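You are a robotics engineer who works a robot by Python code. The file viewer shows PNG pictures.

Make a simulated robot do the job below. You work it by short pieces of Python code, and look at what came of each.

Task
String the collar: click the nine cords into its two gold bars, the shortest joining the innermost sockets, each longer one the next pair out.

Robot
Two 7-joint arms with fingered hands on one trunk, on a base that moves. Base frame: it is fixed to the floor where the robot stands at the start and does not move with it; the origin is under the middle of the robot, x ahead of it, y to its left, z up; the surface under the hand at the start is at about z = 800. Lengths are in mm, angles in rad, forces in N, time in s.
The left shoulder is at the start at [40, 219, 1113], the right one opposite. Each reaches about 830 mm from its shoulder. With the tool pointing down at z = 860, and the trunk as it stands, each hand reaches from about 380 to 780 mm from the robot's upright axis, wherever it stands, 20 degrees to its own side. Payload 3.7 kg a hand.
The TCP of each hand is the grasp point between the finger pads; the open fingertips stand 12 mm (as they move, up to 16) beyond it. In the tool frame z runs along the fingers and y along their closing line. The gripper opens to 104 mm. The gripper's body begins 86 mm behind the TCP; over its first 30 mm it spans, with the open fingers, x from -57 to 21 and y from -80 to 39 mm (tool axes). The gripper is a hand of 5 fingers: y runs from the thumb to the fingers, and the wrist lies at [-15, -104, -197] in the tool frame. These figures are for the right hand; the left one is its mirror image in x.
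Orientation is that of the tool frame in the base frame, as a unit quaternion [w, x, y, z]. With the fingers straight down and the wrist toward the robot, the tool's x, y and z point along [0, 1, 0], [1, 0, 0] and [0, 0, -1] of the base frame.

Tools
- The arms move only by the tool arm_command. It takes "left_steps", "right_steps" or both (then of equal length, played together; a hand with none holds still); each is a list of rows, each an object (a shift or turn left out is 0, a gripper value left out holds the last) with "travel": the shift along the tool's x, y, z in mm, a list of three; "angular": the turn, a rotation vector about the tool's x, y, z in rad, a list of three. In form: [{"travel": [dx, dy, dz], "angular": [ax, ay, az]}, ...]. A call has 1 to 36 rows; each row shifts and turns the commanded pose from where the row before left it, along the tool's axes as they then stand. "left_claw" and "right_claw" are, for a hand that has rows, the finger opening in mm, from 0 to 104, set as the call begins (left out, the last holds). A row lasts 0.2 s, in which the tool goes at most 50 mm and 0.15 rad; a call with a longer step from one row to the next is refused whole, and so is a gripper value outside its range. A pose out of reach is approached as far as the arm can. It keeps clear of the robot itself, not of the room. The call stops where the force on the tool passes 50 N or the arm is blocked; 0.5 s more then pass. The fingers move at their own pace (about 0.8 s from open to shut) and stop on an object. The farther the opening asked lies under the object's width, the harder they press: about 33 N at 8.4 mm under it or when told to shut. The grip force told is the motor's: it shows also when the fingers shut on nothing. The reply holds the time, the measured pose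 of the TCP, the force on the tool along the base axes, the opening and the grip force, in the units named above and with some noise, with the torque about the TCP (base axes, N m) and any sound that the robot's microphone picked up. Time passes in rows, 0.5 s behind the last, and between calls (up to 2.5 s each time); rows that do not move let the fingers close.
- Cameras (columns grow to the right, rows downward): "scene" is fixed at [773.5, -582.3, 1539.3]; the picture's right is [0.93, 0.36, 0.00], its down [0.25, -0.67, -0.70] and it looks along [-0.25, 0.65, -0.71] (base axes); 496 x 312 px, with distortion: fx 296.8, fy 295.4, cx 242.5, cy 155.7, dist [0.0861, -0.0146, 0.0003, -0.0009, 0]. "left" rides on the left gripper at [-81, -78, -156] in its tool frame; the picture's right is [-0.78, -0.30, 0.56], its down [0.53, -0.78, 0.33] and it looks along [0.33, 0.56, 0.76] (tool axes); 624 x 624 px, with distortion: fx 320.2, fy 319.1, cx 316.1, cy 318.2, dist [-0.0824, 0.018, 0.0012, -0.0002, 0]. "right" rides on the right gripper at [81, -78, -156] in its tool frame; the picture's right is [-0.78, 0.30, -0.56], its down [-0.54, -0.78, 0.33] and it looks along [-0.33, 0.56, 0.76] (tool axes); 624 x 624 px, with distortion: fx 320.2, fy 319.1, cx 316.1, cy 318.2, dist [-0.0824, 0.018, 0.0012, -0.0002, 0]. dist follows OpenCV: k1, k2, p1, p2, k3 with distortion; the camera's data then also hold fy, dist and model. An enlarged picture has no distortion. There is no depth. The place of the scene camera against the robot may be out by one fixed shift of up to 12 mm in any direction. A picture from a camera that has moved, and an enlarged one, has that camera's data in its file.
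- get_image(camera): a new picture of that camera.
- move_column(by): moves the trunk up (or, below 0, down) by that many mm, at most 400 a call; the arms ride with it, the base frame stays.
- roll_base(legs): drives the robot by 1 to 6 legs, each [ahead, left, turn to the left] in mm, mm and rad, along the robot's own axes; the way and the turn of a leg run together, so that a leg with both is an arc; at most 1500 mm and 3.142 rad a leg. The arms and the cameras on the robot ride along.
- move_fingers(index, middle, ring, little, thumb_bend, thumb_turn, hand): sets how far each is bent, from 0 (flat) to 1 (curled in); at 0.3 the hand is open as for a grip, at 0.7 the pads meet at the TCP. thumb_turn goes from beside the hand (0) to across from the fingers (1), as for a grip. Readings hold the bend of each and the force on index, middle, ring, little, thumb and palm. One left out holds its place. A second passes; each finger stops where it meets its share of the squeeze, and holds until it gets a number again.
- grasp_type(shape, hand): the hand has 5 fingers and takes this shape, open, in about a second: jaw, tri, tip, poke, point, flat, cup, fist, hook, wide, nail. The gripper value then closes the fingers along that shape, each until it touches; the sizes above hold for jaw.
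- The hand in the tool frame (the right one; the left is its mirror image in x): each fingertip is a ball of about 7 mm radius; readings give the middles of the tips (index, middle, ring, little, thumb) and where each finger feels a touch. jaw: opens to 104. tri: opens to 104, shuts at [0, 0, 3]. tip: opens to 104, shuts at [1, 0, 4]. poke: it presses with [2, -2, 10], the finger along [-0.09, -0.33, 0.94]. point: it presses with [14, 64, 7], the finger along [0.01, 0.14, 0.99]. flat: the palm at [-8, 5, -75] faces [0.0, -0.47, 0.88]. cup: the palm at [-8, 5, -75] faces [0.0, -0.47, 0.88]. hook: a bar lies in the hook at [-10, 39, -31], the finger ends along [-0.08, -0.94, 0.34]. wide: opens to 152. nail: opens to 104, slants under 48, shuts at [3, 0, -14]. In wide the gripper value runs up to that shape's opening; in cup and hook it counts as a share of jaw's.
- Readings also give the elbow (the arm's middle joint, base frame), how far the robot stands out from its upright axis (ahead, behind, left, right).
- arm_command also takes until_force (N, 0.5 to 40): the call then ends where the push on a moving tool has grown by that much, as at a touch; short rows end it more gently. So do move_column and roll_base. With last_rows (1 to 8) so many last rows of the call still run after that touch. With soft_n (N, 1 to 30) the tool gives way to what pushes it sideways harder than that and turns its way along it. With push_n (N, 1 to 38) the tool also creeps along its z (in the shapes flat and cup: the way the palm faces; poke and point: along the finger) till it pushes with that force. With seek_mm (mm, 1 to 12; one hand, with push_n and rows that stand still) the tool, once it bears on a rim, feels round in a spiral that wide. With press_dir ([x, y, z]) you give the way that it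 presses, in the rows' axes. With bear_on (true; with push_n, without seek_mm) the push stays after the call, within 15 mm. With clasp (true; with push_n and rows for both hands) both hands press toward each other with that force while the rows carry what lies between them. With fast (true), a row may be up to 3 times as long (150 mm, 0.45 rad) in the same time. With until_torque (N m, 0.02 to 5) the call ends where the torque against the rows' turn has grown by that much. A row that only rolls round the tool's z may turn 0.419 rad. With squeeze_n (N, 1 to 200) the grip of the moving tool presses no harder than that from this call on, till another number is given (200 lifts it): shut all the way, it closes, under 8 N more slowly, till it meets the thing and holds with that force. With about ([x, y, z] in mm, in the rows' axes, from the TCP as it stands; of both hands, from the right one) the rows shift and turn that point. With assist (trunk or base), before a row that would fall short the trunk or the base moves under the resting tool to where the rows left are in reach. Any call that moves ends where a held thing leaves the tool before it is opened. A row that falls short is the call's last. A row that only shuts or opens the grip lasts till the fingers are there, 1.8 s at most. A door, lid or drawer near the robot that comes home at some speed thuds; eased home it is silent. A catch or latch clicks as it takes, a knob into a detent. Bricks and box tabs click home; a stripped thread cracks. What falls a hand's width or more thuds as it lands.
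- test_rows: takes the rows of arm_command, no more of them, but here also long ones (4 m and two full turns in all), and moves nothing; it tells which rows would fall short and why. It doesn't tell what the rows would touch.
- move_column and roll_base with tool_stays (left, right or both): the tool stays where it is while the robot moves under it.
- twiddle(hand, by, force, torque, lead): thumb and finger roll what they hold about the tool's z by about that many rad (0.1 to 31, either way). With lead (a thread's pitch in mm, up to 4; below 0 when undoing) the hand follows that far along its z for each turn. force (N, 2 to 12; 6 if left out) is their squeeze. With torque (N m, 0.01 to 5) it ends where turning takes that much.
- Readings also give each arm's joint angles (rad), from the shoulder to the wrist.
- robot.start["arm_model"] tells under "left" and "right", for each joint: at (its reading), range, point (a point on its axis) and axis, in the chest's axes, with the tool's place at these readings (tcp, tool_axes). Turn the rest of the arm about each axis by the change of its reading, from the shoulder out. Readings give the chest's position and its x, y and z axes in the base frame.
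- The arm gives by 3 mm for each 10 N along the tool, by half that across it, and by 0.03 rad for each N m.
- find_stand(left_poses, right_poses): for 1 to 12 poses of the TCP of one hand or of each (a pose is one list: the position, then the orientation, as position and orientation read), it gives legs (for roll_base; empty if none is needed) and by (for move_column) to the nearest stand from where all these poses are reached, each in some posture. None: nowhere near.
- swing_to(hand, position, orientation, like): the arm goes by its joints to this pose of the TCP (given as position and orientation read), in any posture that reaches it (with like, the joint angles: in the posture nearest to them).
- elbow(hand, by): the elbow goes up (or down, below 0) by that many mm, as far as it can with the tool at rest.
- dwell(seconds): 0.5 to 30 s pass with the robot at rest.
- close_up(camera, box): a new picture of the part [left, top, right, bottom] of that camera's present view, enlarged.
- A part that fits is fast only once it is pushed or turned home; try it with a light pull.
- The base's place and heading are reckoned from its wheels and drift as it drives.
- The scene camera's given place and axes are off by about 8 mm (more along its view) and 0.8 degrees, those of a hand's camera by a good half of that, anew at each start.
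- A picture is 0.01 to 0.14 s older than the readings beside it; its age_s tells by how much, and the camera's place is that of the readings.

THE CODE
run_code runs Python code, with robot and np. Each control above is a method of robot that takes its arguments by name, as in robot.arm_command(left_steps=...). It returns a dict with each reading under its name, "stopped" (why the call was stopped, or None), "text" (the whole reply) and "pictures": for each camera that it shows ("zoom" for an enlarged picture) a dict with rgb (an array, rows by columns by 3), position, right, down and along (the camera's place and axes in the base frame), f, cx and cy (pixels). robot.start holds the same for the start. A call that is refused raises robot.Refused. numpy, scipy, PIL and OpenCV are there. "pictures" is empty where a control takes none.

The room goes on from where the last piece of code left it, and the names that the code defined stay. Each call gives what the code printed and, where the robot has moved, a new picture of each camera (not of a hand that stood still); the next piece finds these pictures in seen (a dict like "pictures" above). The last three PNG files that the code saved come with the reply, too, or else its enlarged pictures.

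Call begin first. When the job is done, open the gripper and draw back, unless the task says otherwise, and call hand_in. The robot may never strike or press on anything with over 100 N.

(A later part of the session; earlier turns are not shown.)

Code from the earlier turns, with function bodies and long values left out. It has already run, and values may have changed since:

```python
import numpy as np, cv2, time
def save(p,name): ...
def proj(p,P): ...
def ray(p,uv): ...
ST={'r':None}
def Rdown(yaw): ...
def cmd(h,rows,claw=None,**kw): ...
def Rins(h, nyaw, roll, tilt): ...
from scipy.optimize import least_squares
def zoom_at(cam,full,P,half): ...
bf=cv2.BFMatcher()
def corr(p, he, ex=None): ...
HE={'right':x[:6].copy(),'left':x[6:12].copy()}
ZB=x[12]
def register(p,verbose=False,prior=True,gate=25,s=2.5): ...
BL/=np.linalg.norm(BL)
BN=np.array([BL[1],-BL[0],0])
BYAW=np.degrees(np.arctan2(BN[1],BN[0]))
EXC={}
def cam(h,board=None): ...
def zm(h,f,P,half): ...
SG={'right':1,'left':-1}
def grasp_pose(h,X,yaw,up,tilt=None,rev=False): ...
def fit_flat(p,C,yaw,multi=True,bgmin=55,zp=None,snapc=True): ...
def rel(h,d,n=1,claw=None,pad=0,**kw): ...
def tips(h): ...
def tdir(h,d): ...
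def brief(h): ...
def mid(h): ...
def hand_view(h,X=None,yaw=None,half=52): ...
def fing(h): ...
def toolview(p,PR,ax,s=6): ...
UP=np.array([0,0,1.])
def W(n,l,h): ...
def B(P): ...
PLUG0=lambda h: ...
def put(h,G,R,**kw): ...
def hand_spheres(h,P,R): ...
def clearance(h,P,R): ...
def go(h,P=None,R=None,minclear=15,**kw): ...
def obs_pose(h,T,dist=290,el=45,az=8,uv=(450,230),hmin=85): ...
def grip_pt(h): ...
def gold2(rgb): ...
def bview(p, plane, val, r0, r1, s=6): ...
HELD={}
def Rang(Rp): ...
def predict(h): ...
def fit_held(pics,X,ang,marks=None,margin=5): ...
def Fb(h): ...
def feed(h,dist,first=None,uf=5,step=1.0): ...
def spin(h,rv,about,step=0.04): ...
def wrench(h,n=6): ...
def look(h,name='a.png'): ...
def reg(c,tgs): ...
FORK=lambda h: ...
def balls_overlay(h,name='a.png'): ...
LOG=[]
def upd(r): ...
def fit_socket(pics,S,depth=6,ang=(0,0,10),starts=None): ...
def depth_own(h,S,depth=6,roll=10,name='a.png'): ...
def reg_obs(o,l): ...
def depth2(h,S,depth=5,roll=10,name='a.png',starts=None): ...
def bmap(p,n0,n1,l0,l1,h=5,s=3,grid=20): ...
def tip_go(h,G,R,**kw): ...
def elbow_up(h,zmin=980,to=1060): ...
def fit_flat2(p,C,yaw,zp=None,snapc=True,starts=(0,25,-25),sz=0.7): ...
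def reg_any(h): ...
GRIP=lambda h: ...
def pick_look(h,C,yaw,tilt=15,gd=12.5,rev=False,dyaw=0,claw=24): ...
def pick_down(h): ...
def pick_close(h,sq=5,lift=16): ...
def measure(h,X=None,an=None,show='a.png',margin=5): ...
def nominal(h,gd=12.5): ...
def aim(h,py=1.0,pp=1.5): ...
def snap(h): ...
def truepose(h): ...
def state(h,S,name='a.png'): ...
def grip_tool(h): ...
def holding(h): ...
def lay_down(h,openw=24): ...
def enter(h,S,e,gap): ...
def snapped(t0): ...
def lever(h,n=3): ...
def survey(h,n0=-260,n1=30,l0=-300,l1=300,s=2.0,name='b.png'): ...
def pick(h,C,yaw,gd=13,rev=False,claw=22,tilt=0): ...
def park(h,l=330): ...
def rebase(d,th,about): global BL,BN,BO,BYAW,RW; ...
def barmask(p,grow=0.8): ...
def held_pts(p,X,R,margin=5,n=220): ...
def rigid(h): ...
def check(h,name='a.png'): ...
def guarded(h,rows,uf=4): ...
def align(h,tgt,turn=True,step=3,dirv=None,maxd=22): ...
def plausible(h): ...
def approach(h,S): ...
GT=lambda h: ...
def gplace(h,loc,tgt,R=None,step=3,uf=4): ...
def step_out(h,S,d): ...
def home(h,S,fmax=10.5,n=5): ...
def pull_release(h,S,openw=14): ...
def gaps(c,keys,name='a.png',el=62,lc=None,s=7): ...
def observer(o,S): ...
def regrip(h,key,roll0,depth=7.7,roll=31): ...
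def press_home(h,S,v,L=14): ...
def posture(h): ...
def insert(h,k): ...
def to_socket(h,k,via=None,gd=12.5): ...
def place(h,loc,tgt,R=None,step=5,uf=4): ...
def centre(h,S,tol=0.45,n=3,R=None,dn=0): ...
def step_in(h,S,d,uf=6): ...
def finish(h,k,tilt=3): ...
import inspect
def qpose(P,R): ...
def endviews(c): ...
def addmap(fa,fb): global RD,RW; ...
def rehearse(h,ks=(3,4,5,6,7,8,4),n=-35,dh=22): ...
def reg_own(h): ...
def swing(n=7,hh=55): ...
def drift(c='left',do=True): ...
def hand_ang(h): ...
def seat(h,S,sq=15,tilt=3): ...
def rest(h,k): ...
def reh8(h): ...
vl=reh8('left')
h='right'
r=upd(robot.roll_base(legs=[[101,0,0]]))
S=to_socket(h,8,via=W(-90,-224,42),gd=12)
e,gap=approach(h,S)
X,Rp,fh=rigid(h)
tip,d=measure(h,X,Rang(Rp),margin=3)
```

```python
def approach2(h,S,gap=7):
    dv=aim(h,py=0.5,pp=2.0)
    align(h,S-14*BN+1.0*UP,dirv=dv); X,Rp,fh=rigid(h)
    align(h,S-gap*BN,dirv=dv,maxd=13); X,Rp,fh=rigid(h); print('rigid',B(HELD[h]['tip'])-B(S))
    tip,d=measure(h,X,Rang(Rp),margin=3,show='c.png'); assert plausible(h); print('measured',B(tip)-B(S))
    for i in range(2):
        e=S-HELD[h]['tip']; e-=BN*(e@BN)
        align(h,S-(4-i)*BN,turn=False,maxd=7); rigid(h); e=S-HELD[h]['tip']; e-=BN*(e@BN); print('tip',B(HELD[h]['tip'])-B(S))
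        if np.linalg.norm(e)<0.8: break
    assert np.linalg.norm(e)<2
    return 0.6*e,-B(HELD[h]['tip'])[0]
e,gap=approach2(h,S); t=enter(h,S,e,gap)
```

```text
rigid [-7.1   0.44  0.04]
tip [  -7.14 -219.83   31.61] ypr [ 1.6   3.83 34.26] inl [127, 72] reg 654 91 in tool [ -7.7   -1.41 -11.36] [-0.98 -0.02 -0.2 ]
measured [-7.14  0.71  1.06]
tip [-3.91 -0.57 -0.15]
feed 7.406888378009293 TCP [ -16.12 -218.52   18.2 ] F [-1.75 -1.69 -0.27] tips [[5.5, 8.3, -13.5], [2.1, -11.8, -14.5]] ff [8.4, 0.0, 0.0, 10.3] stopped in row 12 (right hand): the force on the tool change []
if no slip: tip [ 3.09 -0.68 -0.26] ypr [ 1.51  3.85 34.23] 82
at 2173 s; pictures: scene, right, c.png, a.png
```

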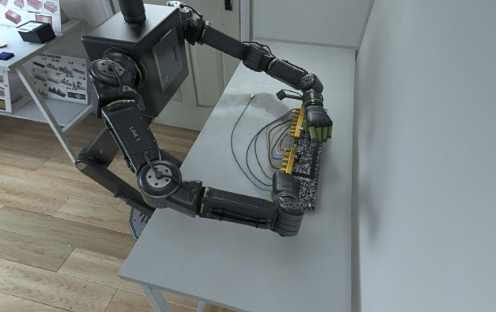

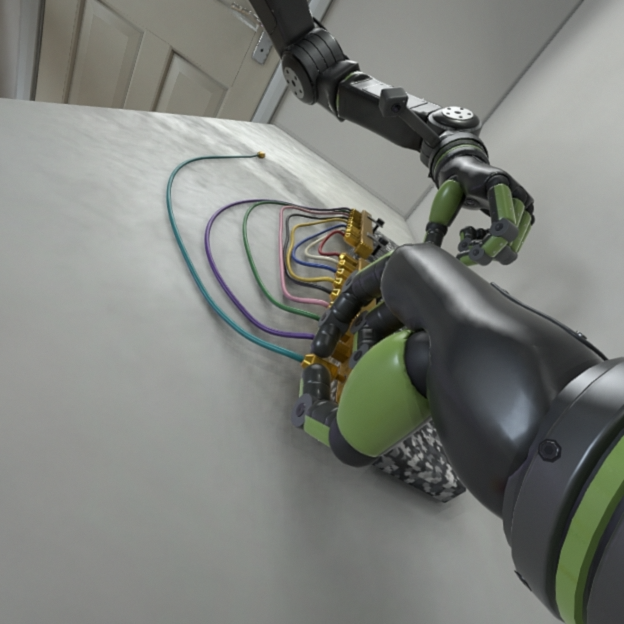

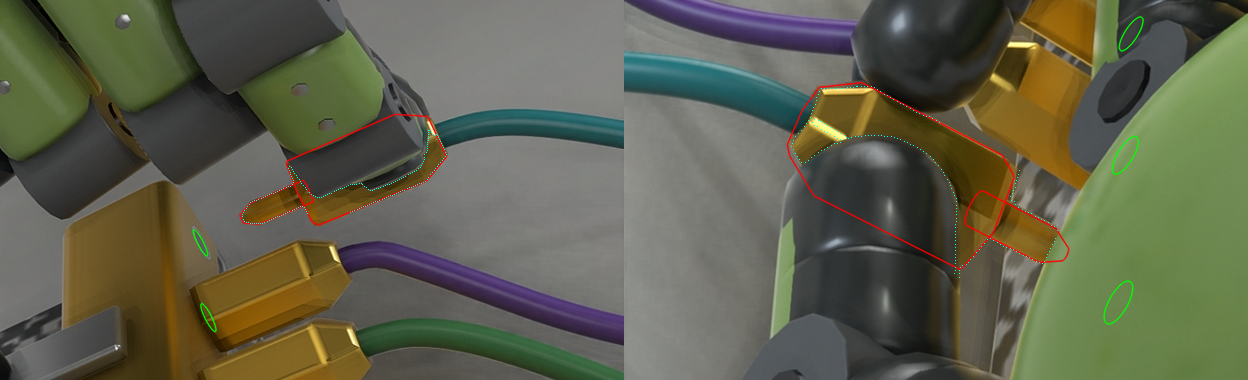

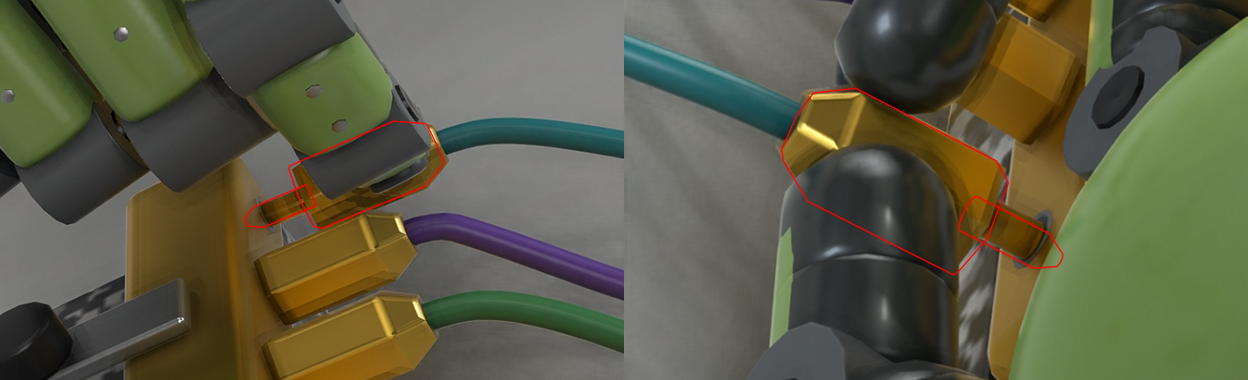

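```python
rest(h,8)
```

```text
step [-17.57  -0.47  -1.34] F [-3.83 -0.34 -0.43] ff 15.4 15.8 
 step [-16.92  -0.46  -1.03] F [-6.12 -0.45 -0.36] ff 16.0 16.1 
hand 4.6 24.8 -7.0
grip pt [-14.95   0.03  -0.32] F [-1.31  1.77 -3.55]
 step [-15.2   -0.15  -0.08] F [-5.12  1.52 -3.68] ff 18.5 18.2 
 step [-14.64   0.17  -0.2 ] F [-7.49  0.68 -3.48] ff 18.3 18.5 
 step [-14.04   0.2    0.39] F [-6.14  1.1  -2.91] ff 17.7 18.2 
  (no correction) 48 [-11.13   0.41  -0.13]
   >> heard: snap
 step [-11.13   0.41  -0.13] F [-5.71  1.21 -3.35] ff 16.7 17.9 
SNAP lever [ 0.75 -3.63 -1.61]
  (no correction) 47 [-11.38  -0.74   0.56]
 step [-11.38  -0.74   0.56] F [-5.91 -0.01 -3.79] ff 16.1 18.1 
 step [-10.11  -0.01  -0.02] F [-6.79 -0.72 -3.44] ff 15.8 18.0 
  (no correction) 49 [-9.9  -0.48  0.49]
 step [-9.9  -0.48  0.49] F [-10.13  -0.15  -3.29] ff 16.2 18.0 
 step [-9.3  -0.25  0.11] F [-9.13 -0.38 -1.95] ff 15.8 17.9 
  (no correction) 39 [-8.6  -1.31  0.45]
 step [-8.6  -1.31  0.45] F [-12.07  -2.23  -0.97] ff 16.3 18.2 
unload [2.5] open [ 0.15  0.08 -0.73] [0.0, 0.1, 0.1, 0.0, 0.0, 0.1]
at 2201 s; pictures: scene, right, a.png
```

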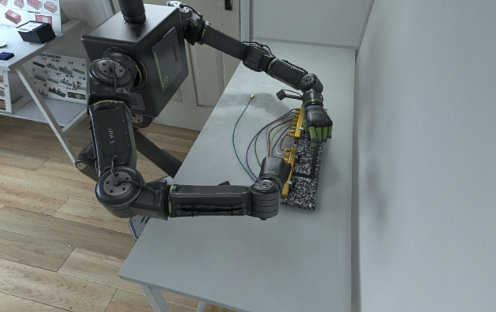

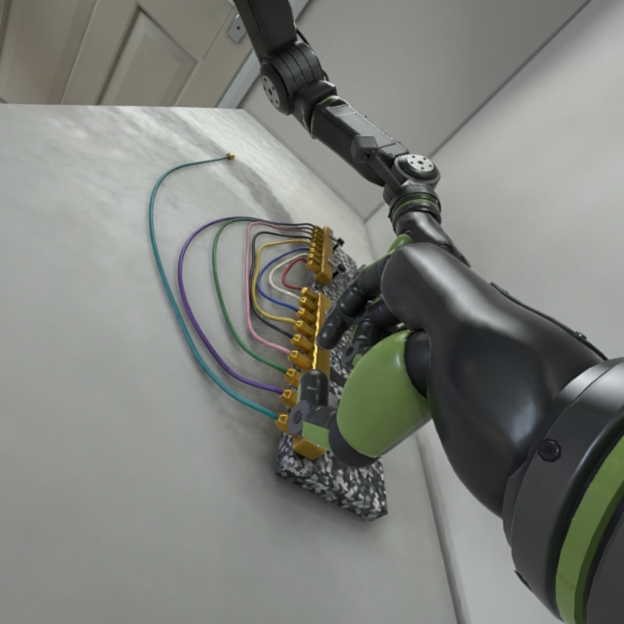

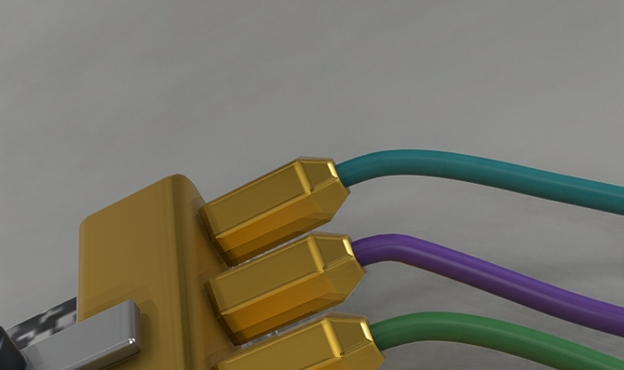

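```python
park('left'); park('right')
gaps('right',[(-1,7),(-1,8)],'c.png'); park('right')
r=upd(robot.roll_base(legs=[[-65,15,0]])); print(r['stopped'],r['robot x, y, heading'])
h='left'
go('left',W(-140,290,190),Rdown(BYAW-35),fix=0); elbow_up(h)
f=survey('left',-300,60,-260,400,s=1.6,name='a.png')
pick(h,W(-210,277,5),BYAW+86,gd=12,claw=22); brief(h)
```

```text
go right err 3.9 mm 0.010 rad t: 2209.2
go right err 5.4 mm 0.011 rad t: 2211.5
go right err 3.1 mm 0.001 rad t: 2213.2
{(-1, 7): -19.4, (-1, 8): -19.7} cam n 1.5970054465615917
None [75.0, 160.1, 0.134]
plug [-209.21  284.9     5.24] yaw 82.9 score 0.72 reg 516 [2.89 0.39 0.62]
low: plug [-209.14  284.49    5.21] 84.2 score 0.57 reg 213 err along 0.1 across -0.7 z -4.4
left P [416.1, 457.0, 792.2] F [0.07, -0.09, 2.7] w 9.7 grip 4.7 ff [4.6, 0.0, 4.2] tips [[-3.4, 10.3, -15.1], [-1.8, -13.7, -15.8]] touch [[-4.0, 7.9, -11.4], None, None, None, [-2.0, -7.0, -12.8]] stop None
left P [417.4, 456.9, 806.9] F [-0.32, -0.28, 0.02] w 6.2 grip 4.8 ff [3.6, 0.0, 3.6] tips [[-2.8, 9.3, -13.8], [-2.9, -12.0, -13.8]] touch [[-1.0, 4.5, -8.9], None, None, None, [-1.0, -8.2, -9.2]] stop None
left P [417.4, 456.8, 806.9] F [-0.28, 0.04, -0.17] w 5.3 grip 10.0 ff [8.5, 0.0, 9.0] tips [[-3.9, 9.2, -12.4], [-2.9, -12.0, -13.8]] touch [[-1.6, 5.3, -9.6], None, None, None, [-3.4, -6.9, -10.1]] stop None
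at 2234 s; pictures: scene, right, left, c.png, a.png, b.png
```

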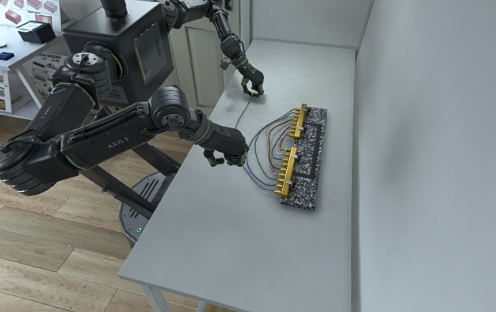

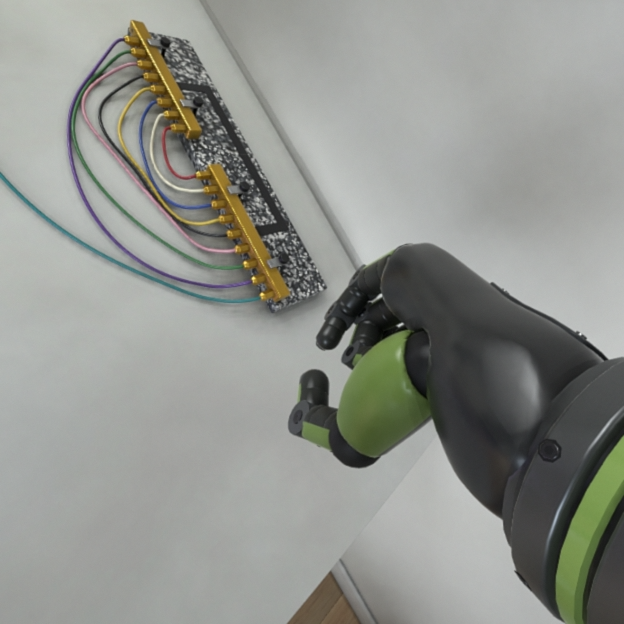

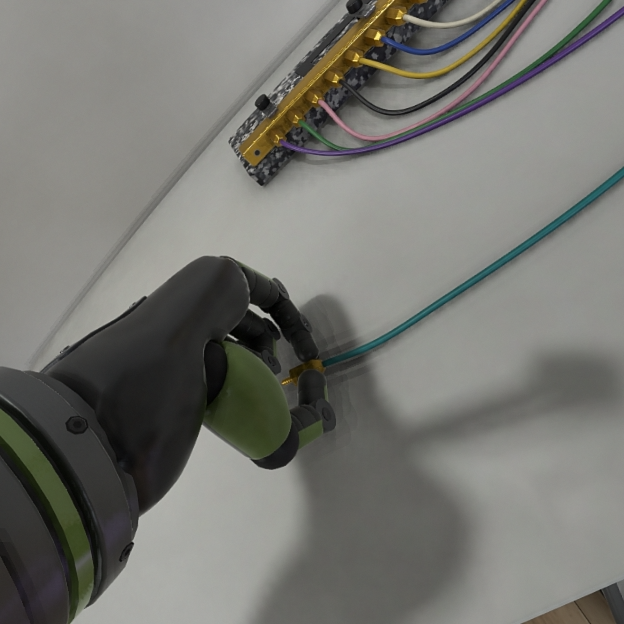

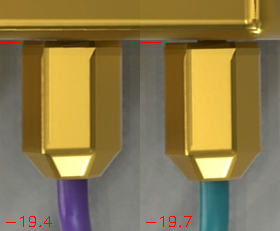

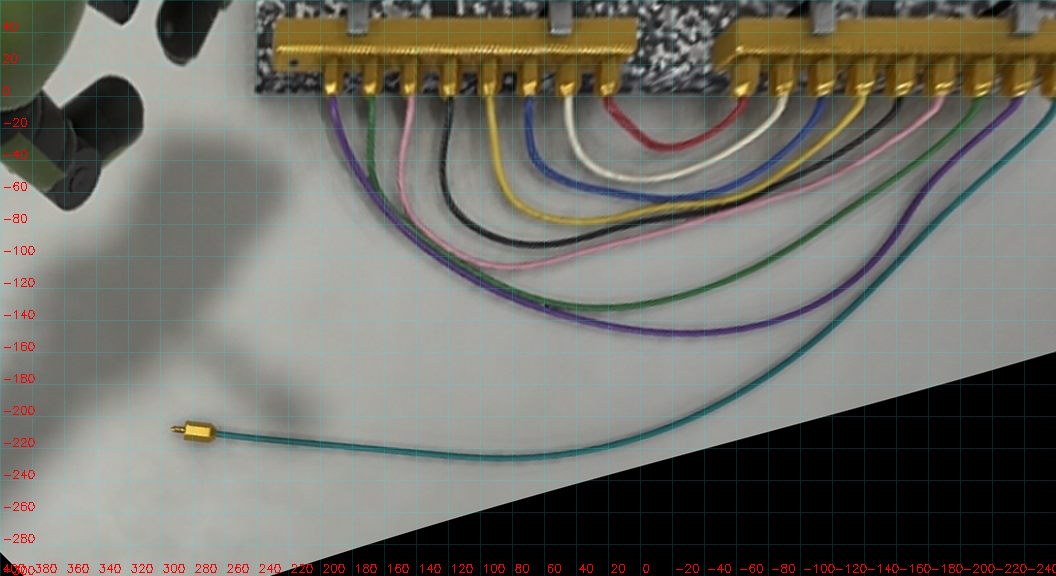

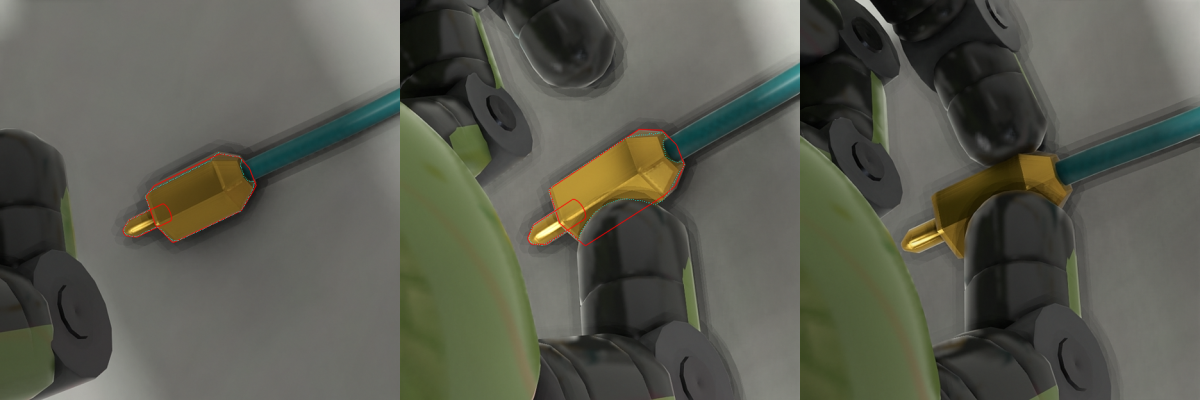

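```python
put(h,W(-190,240,38),Rins(h,BYAW+60,0,0),step=10,astep=0.08,fix=0)
r=upd(robot.roll_base(legs=[[66,0,0]])); print(r['stopped'],r['robot x, y, heading'],B(grip_pt(h)))
drift('right',False)
S=to_socket(h,8,via=W(-90,224,42),gd=12)
```

```text
None [139.1, 166.4, 0.129] [-122.69  241.8    38.41]
reg 905 [ 1.1 -1.2 -4.6] [-1.84  2.01 -2.25]
go right err 4.1 mm 0.004 rad t: 2244.5
left P [586.3, 414.9, 830.1] F [-0.19, -0.06, 0.1] w 5.0 grip 9.8 ff [9.4, 0.0, 9.2] tips [[-4.8, 7.2, -14.6], [-4.3, -10.8, -15.0]] touch [[-3.3, 3.5, -8.9], None, None, None, [-3.0, -6.7, -11.1]] stop None
tip [-25.91 217.95  39.66] ypr [  2.85   2.82 -26.29] inl [146, 89] reg 567 83 in tool [  8.61  -0.28 -11.28] [ 0.98 -0.04 -0.18]
plausible True [1.028, 0.838, -1.159, 1.244, 2.339, -1.321, -1.468] [1.011, 0.354, -0.983, 1.239, 1.836, -0.747, -0.944]
at 2247 s; pictures: scene, right, left, a.png
```

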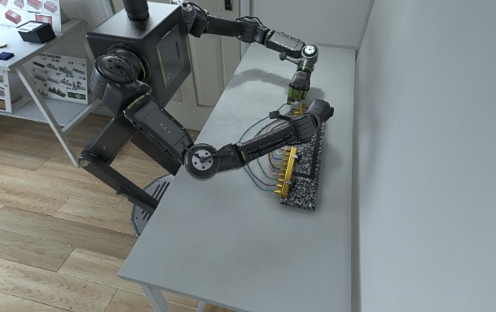

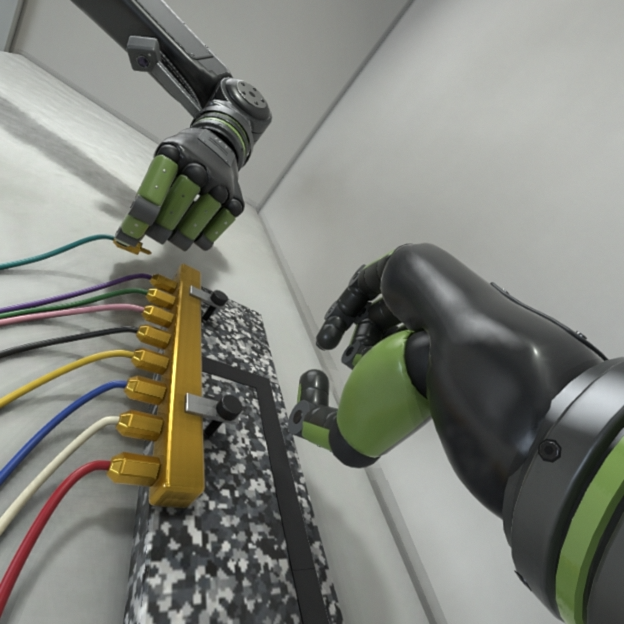

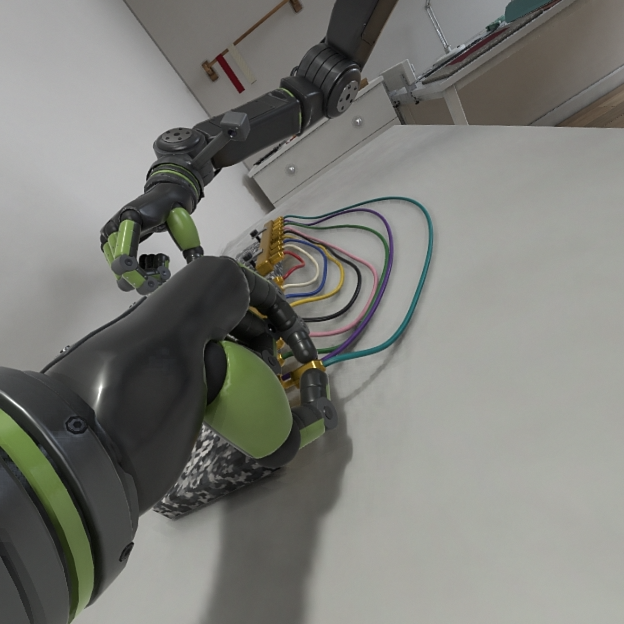

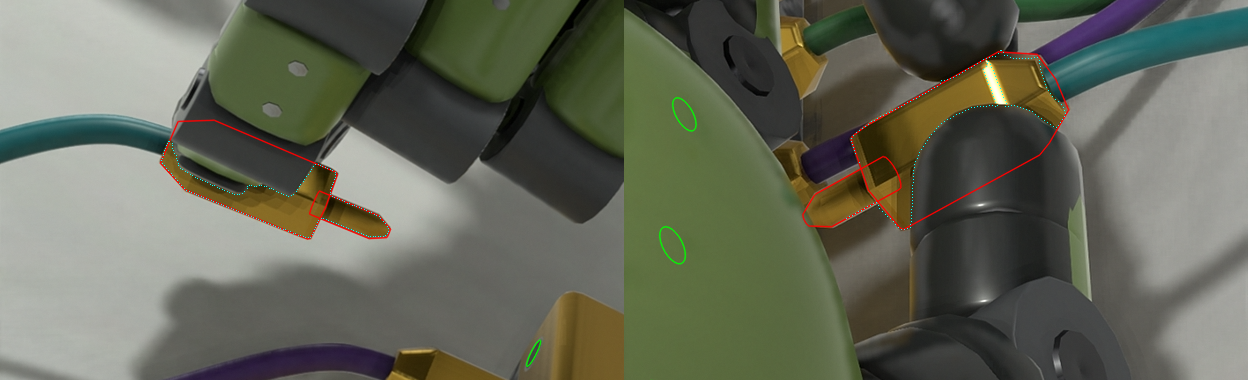

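```python
for nm,a,b in (('rigid','nh<60','nh<30'),('centre','nh>50','nh>25'),('step_in','nh<50','nh<30')):
    src=inspect.getsource(globals()[nm]); assert a in src; exec(src.replace(a,b),globals())
def reg_own(h):
    s=SG[h]; l=B(grip_pt(h))[1]; lo=-s*min(-s*l+71,236)
    if -s*l<140: return reg(h,[(W(30,lo,21),90),(W(30,l+s*120,21),90),(W(30,l-s*40,21),150)])
    return reg(h,[(W(35,lo,21),80),(W(60,-s*230,21),56),(W(45,-s*243,21),60)])
e,gap=approach2(h,S,gap=8); t=enter(h,S,e,gap)
```

```text
rigid [-6.7  -0.41  0.55]
tip [ -6.62 220.16  31.3 ] ypr [  0.12   2.31 -24.82] inl [128, 84] reg 540 33 in tool [  8.42  -0.37 -11.71] [ 0.98 -0.03 -0.18]
measured [-6.62 -0.39  0.75]
Traceback (most recent call last):
  File "code180", line 7, in <module>
    e,gap=approach2(h,S,gap=8); t=enter(h,S,e,gap)
          ~~~~~~~~~^^^^^^^^^^^
  File "code176", line 8, in approach2
    align(h,S-(4-i)*BN,turn=False,maxd=7); rigid(h); e=S-HELD[h]['tip']; e-=BN*(e@BN); print('tip',B(HELD[h]['tip'])-B(S))
                                           ~~~~~^^^
RuntimeError: own registration weak
at 2252 s; pictures: scene, left, c.png
```

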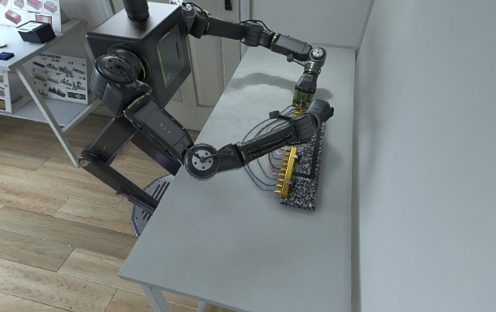

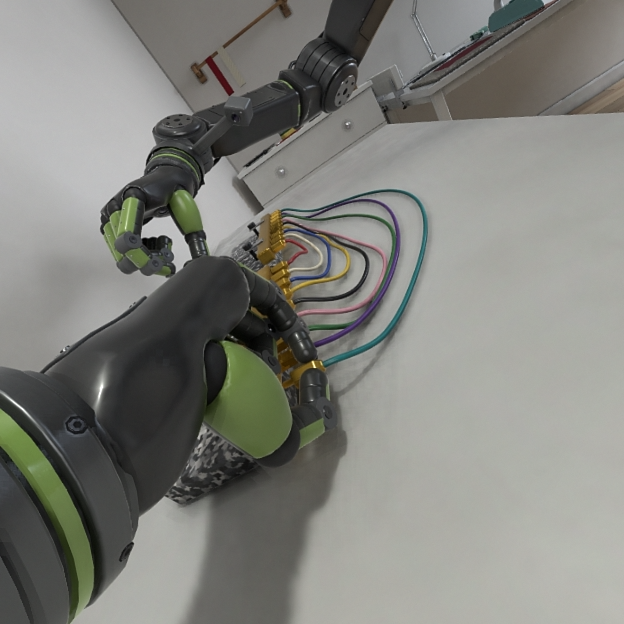

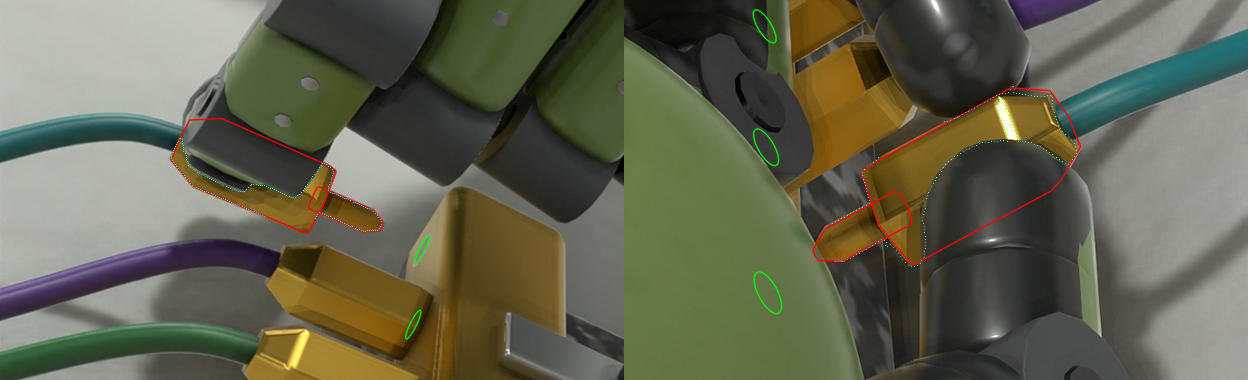

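```python
sift2=cv2.SIFT_create(contrastThreshold=0.015)
def rawf(p):
    g=cv2.cvtColor(p['rgb'],cv2.COLOR_RGB2GRAY); g=cv2.createCLAHE(2.0,(4,4)).apply(g); hsv=cv2.cvtColor(p['rgb'],cv2.COLOR_RGB2HSV)
    m=cv2.erode((cv2.blur(hsv[...,1],(7,7))<70).astype(np.uint8),np.ones((15,15)))
    k,d=sift2.detectAndCompute(g,m); return np.array([a.pt for a in k]),d
def pairs(a,b,ratio=0.75):
    ms=bf.knnMatch(a[1],b[1],k=2); return np.array([(m.queryIdx,m.trainIdx) for m,n in ms if m.distance<ratio*n.distance])
qa=register(vl[0][1],True); qb=register(vl[1][1],True)
fa,fb=rawf(qa),rawf(qb); ij=pairs(fa,fb)
def tri(pa,ua,pb,ub):
    da,db=ray(pa,ua),ray(pb,ub); A=np.stack([da,-db],1); t=np.linalg.lstsq(A,pb['position']-pa['position'],rcond=None)[0]
    x,y=pa['position']+t[0]*da,pb['position']+t[1]*db; return (x+y)/2,np.linalg.norm(x-y)
T=[tri(qa,fa[0][i],qb,fb[0][j]) for i,j in ij]; Xs=B(np.array([t[0] for t in T])); er=np.array([t[1] for t in T]); ok=(er<0.4)&(abs(Xs[:,2]-10)<20)
print(len(ij),ok.sum())
top=ok&(Xs[:,1]<238); end=ok&(Xs[:,2]<16)&(Xs[:,2]>2)
print('top h',np.median(Xs[top,2]),Xs[top,2].std(),top.sum(),'end l',np.median(Xs[end,1]),Xs[end,1].std(),end.sum())
im=np.full((300,600,3),255,np.uint8)
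for x in Xs[ok]: cv2.circle(im,(int((x[1]-190)*8),int(260-x[2]*8)),2,(0,0,0),-1)
f=cam('left'); now=zm('left',f,W(55,243,21),56); save(np.hstack([qb['rgb'],now['rgb']]),'a.png'); save(im,'b.png')
```

```text
reg n 169 rms 0.07 [-0.34  0.    1.74] [ 0.14  1.86 -0.04]
reg n 121 rms 0.07 [-0.31 -0.61  1.83] [ 0.05  1.88 -0.16]
403 388
top h 21.439473088364025 0.8782712271535874 220 end l 241.41859184137903 3.7184837916446343 89
at 2252 s; pictures: a.png, b.png
```

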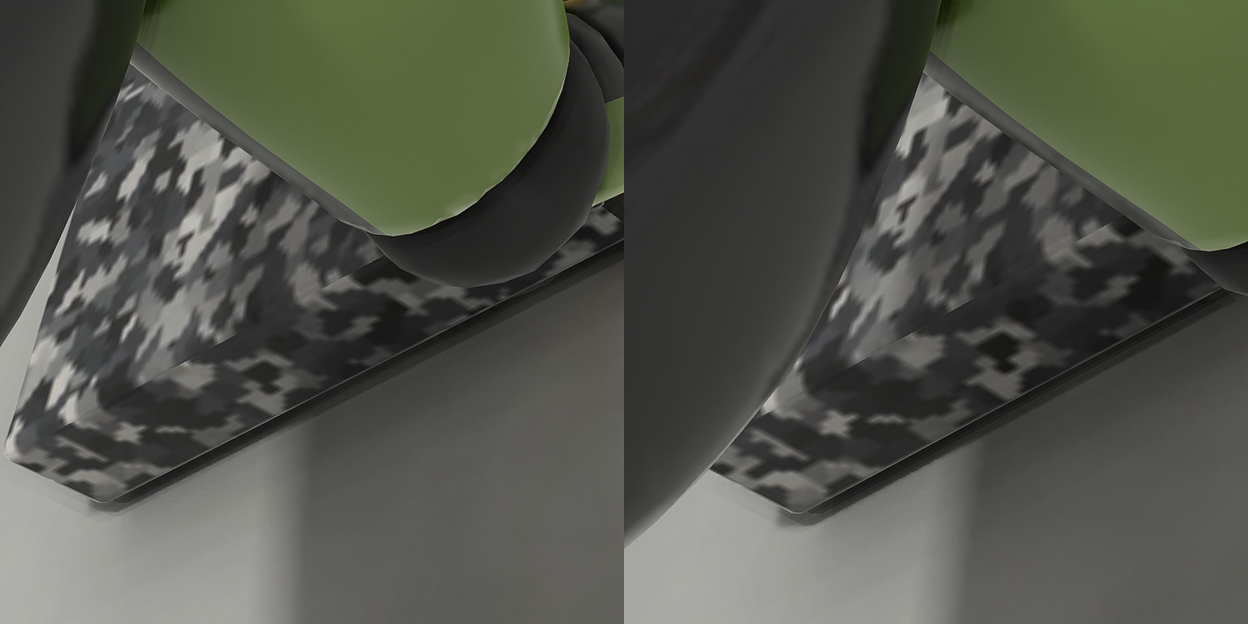

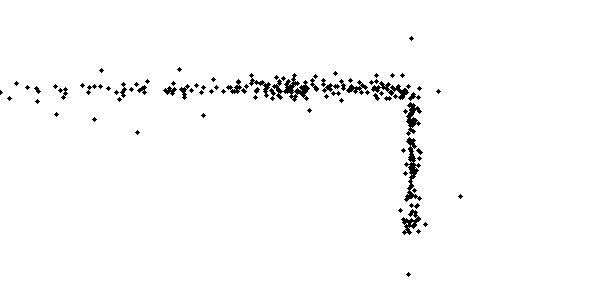

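```python
LW=[];LD=[]
for (i,j),x,o_ in zip(ij,Xs,ok):
    if not o_: continue
    d=ray(qb,fb[0][j]); c=qb['position']; t1=(ZB-c[2])/d[2]; P1=c+t1*d
    if B(P1)[1]>241.4: t1=(241.4-B(c)[1])/(d@BL); P1=c+t1*d
    if np.linalg.norm(B(P1)-x)<2.5: LW.append(P1); LD.append(fb[1][j])
LW=np.array(LW); LD=np.array(LD,np.float32); print(len(LW))
reg_own0=reg_own
def reg_own(h):
    if not(h=='left' and B(grip_pt(h))[1]>210): return reg_own0(h)
    f=corr(snap(h),HE[h]); p=corr(zoom_at(h,f,W(50,243,18),60),HE[h]); a=rawf(p); m=pairs(a,(None,LD),0.8); z6=np.zeros(6)
    uv=a[0][m[:,0]]; Wp=LW[m[:,1]]; d=proj(p,Wp)-uv; keep=np.linalg.norm(d-np.median(d,0),axis=1)<12; uv,Wp=uv[keep],Wp[keep]
    e0=np.array([0,0,-0.003,0,0,0]); rr=lambda e: np.r_[(proj(corr(p,z6,e),Wp)-uv).ravel()/1.5,(e-e0)[:3]/0.004,e[3:]/3]
    so=least_squares(rr,z6,x_scale='jac',loss='cauchy'); r=np.linalg.norm(so.fun[:-6].reshape(-1,2),axis=1)*1.5
    EXC[h]=so.x; return corr(f,z6,so.x),int((r<2.5).sum())
for i in range(3):
    cmd(h,[{}]*1); f,n=reg_own(h); X,Rp,fh=rigid(h); print(n,np.round(EXC[h][:3]*1000,1),EXC[h][3:],B(HELD[h]['tip'])-B(S))
check(h)
```

```text
356
132 [ 0.2 -1.  -4.2] [ 3.53 -0.8   1.06] [-4.5   0.43  0.39]
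126 [-0.3 -1.1 -4.1] [ 3.57 -0.77  1.03] [-4.46  0.41  0.32]
134 [ 0.3 -1.2 -4. ] [ 3.55 -0.85  1.07] [-4.46  0.39  0.29]
rigid tip [ -4.52 221.01  30.9 ] ypr [ -0.     2.26 -24.77] agree [127, 103]
at 2253 s; pictures: scene, a.png
```

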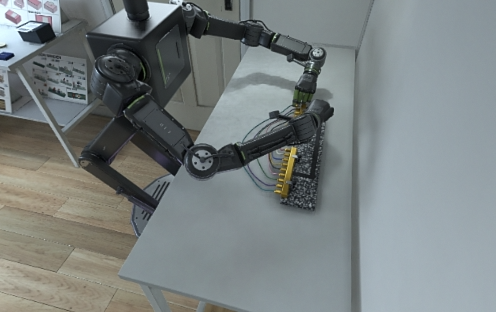

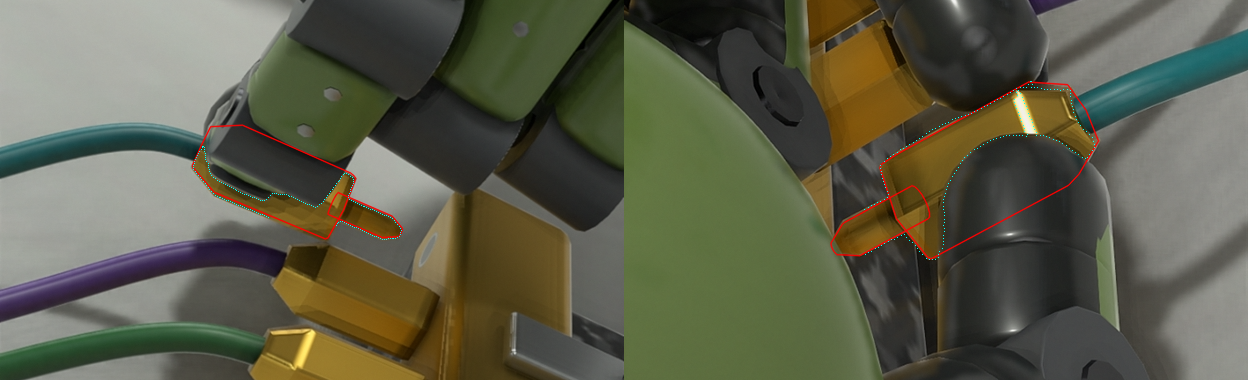

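```python
t=enter(h,S,np.zeros(3),4.5)
```

```text
feed 8.0 TCP [-19.05 218.5   19.8 ] F [-2.87 -0.36 -0.56] tips [[-4.8, 7.2, -14.6], [-4.0, -11.1, -15.7]] ff [9.6, 0.1, 0.0, 9.1] None []
if no slip: tip [ 2.44  0.27 -0.18] ypr [ -0.05   2.28 -24.75] 114
at 2256 s; pictures: scene, left, a.png
```

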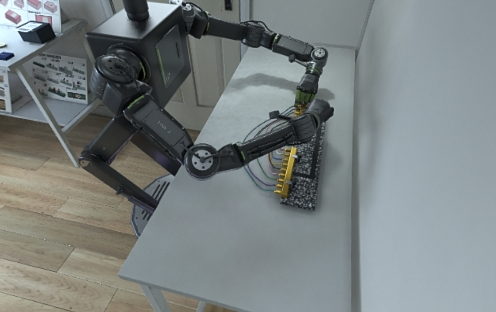

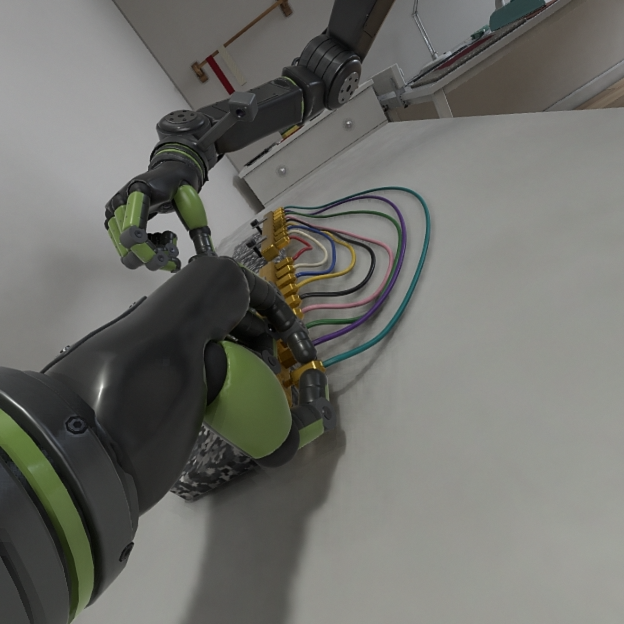

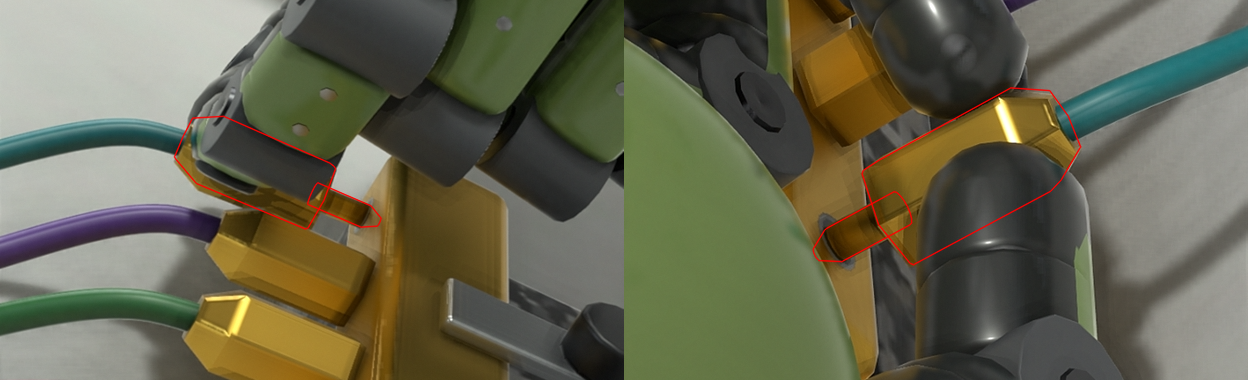

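```python
rest(h,8)
```

```text
step [-18.57   0.54  -0.87] F [-4.17  0.02 -0.71] ff 15.5 16.2 
 step [-18.22   0.54  -0.6 ] F [-5.78  1.01 -1.63] ff 15.8 17.4 
hand -3.0 24.7 -7.3
grip pt [-16.36  -0.36  -0.14] F [-2.44 -1.92 -3.95]
 step [-16.29  -0.41  -0.2 ] F [-5.38 -2.12 -3.49] ff 19.2 17.8 
 step [-16.11   0.3    1.06] F [-7.18 -2.2  -2.34] ff 18.8 16.9 
 step [-15.62   0.55   0.72] F [-5.58 -1.53 -2.08] ff 17.5 16.9 
   >> heard: snap
 step [-13.37   0.22   0.52] F [-7.36 -0.26 -0.78] ff 16.7 16.6 
SNAP lever [-0.39  2.24  3.62]
 step [-11.55  -0.18   0.11] F [-9.8  -0.75 -0.11] ff 17.3 16.7 
 step [-11.34  -0.2    0.11] F [-10.61  -0.32   0.1 ] ff 17.7 16.6 
unload [1.7] open [ 0.86  0.27 -0.02] [0.1, 0.0, 0.1, 0.0, 0.0, 0.0]
at 2281 s; pictures: scene, left, a.png
```

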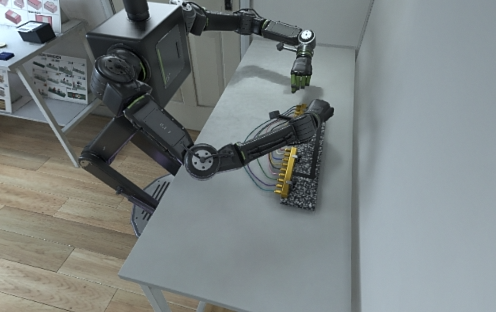

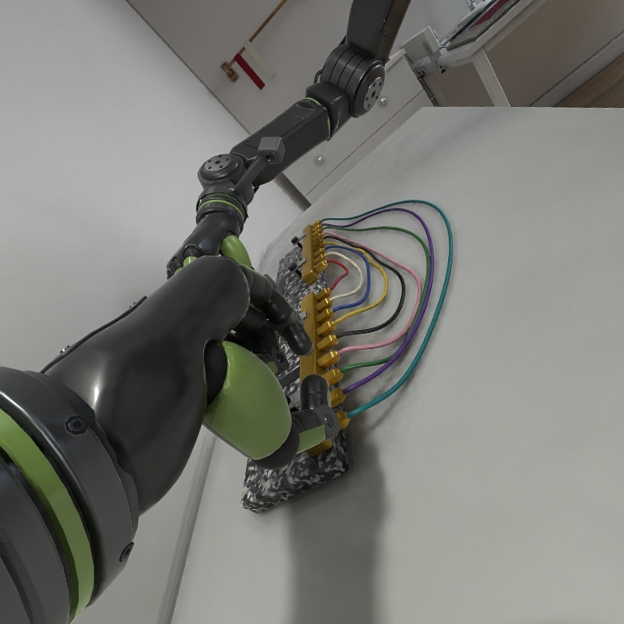

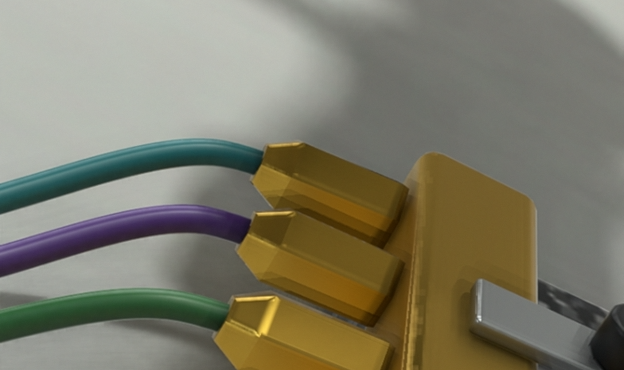

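```python
park('right'); park('left')
from PIL import Image
rows=[]
for c,s in (('left',1),('right',-1)):
    strip=[]
    for ks in ((0,1,2),(3,4,5),(6,7,8)):
        gaps(c,[(s,k) for k in ks],'tmp.png'); strip.append(np.array(Image.open('tmp.png').convert('RGB')))
    rows.append(np.hstack(strip)); park(c)
save(np.vstack(rows),'a.png')
print([l for l in LOG if 'heard' in str(l)])
go('right',W(-90,-200,230),Rdown(BYAW+45),fix=0); elbow_up('right'); f=survey('right',-220,120,-280,280,s=2.2,name='b.png')
```

```text
{(1, 0): -19.7, (1, 1): -19.7, (1, 2): -19.6} cam n 1.1478281232278176
{(1, 3): -24.9, (1, 4): -20.0, (1, 5): -19.4} cam n -1.6099735189761268
{(1, 6): -19.6, (1, 7): -19.4, (1, 8): -19.7} cam n 0.09464506362758182
{(-1, 0): -19.9, (-1, 1): -19.6, (-1, 2): -19.4} cam n 2.6798660125578593
{(-1, 3): -24.9, (-1, 4): -19.7, (-1, 5): -19.6} cam n 2.025498037981494
{(-1, 6): -19.6, (-1, 7): -19.4, (-1, 8): -19.7} cam n 0.6633548949816517
[(239.4, 'heard: snap'), (320.3, 'heard: snap'), (463.9, 'heard: snap'), (528.3, 'heard: snap'), (669.2, 'heard: pop'), (681.7, 'heard: snap'), (883.3, 'heard: snap'), (950.4, 'heard: snap'), (1077.2, 'heard: snap'), (1145.7, 'heard: snap'), (1252.5, 'heard: snap'), (1328.5, 'heard: snap'), (1489.6, 'heard: snap'), (1560.7, 'heard: snap'), (1655.2, 'heard: snap'), (1728.4, 'heard: snap'), (1996.6, 'heard: snap'), (2063.9, 'heard: snap'), (2186.4, 'heard: snap'), (2269.5, 'heard: snap')]
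at 2316 s; pictures: scene, right, left, tmp.png, a.png, b.png
```

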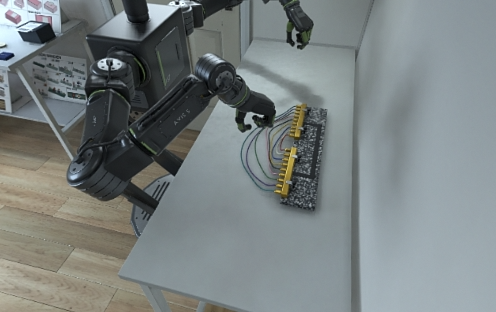

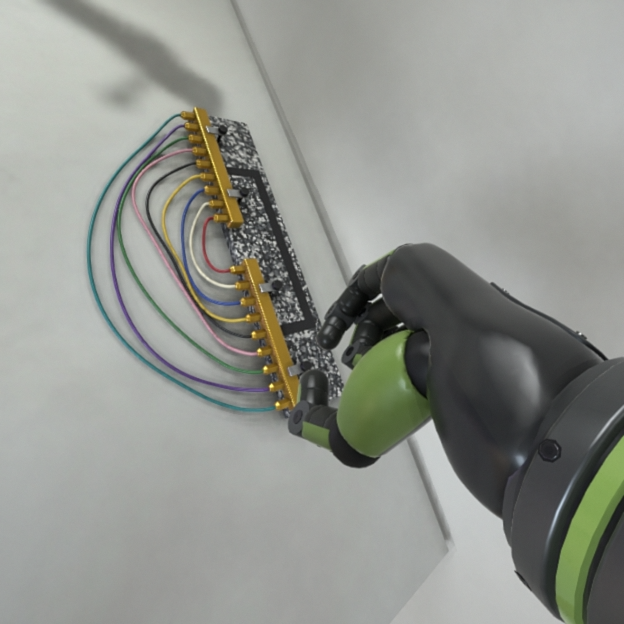

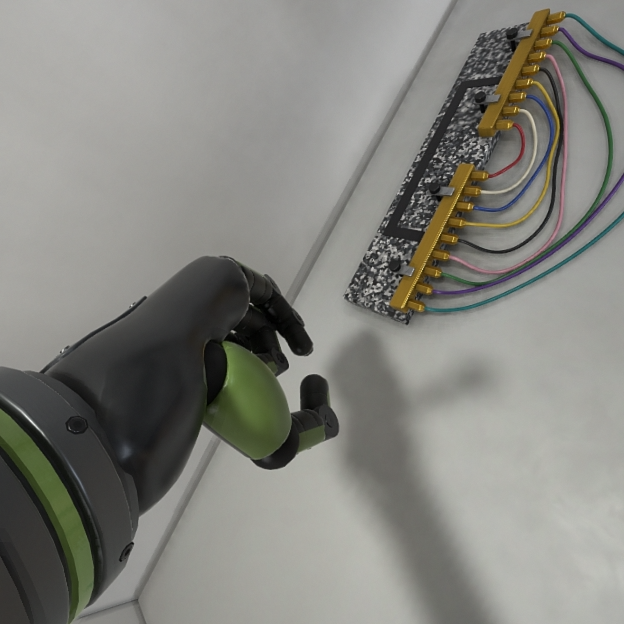

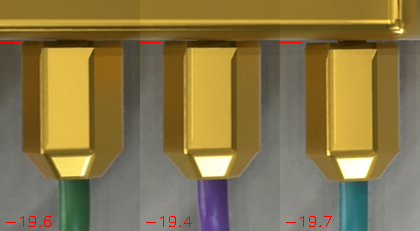

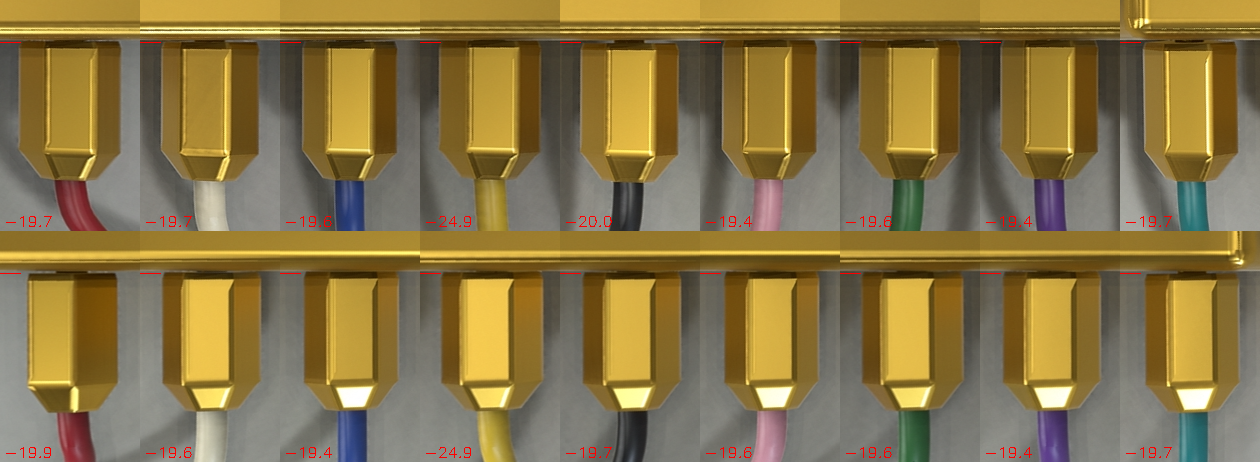

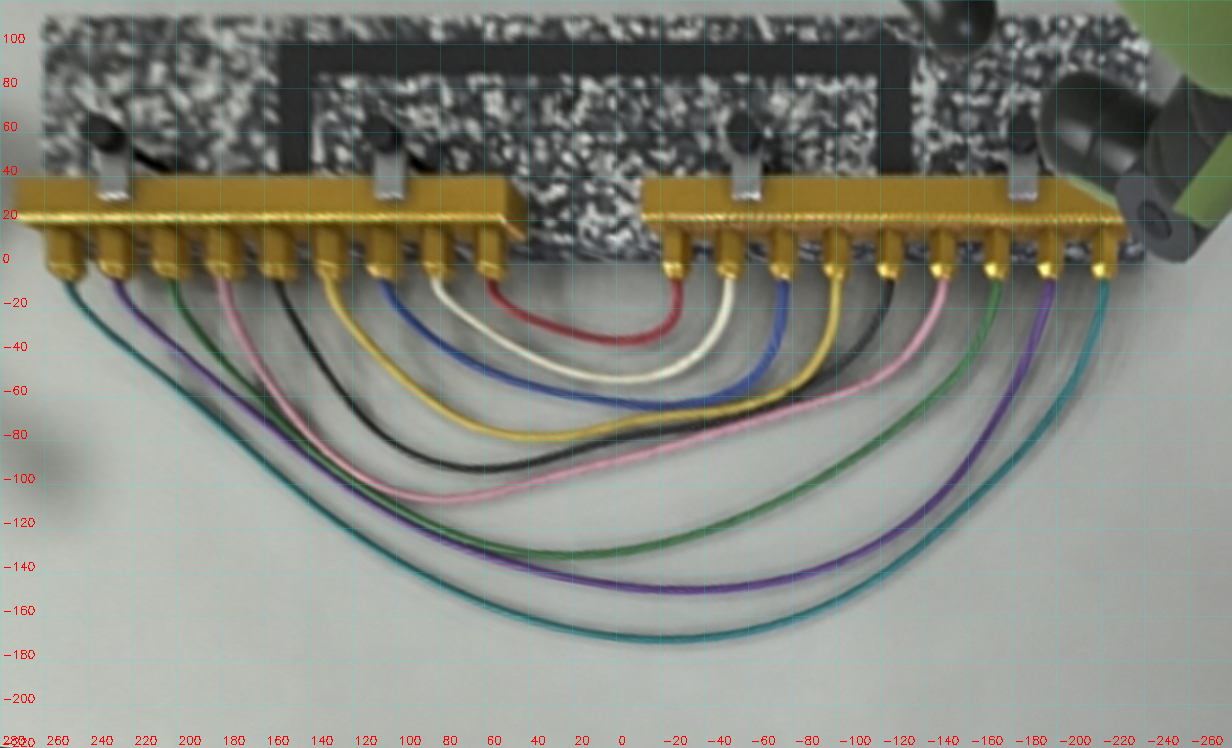

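```python
f,n=reg_any('right')
a=zm('right',f,W(-68,-45,3),60); b=zm('right',f,W(-95,125,3),55); save(np.hstack([a['rgb'],b['rgb']]),'a.png')
```

```text
at 2316 s; pictures: a.png
```

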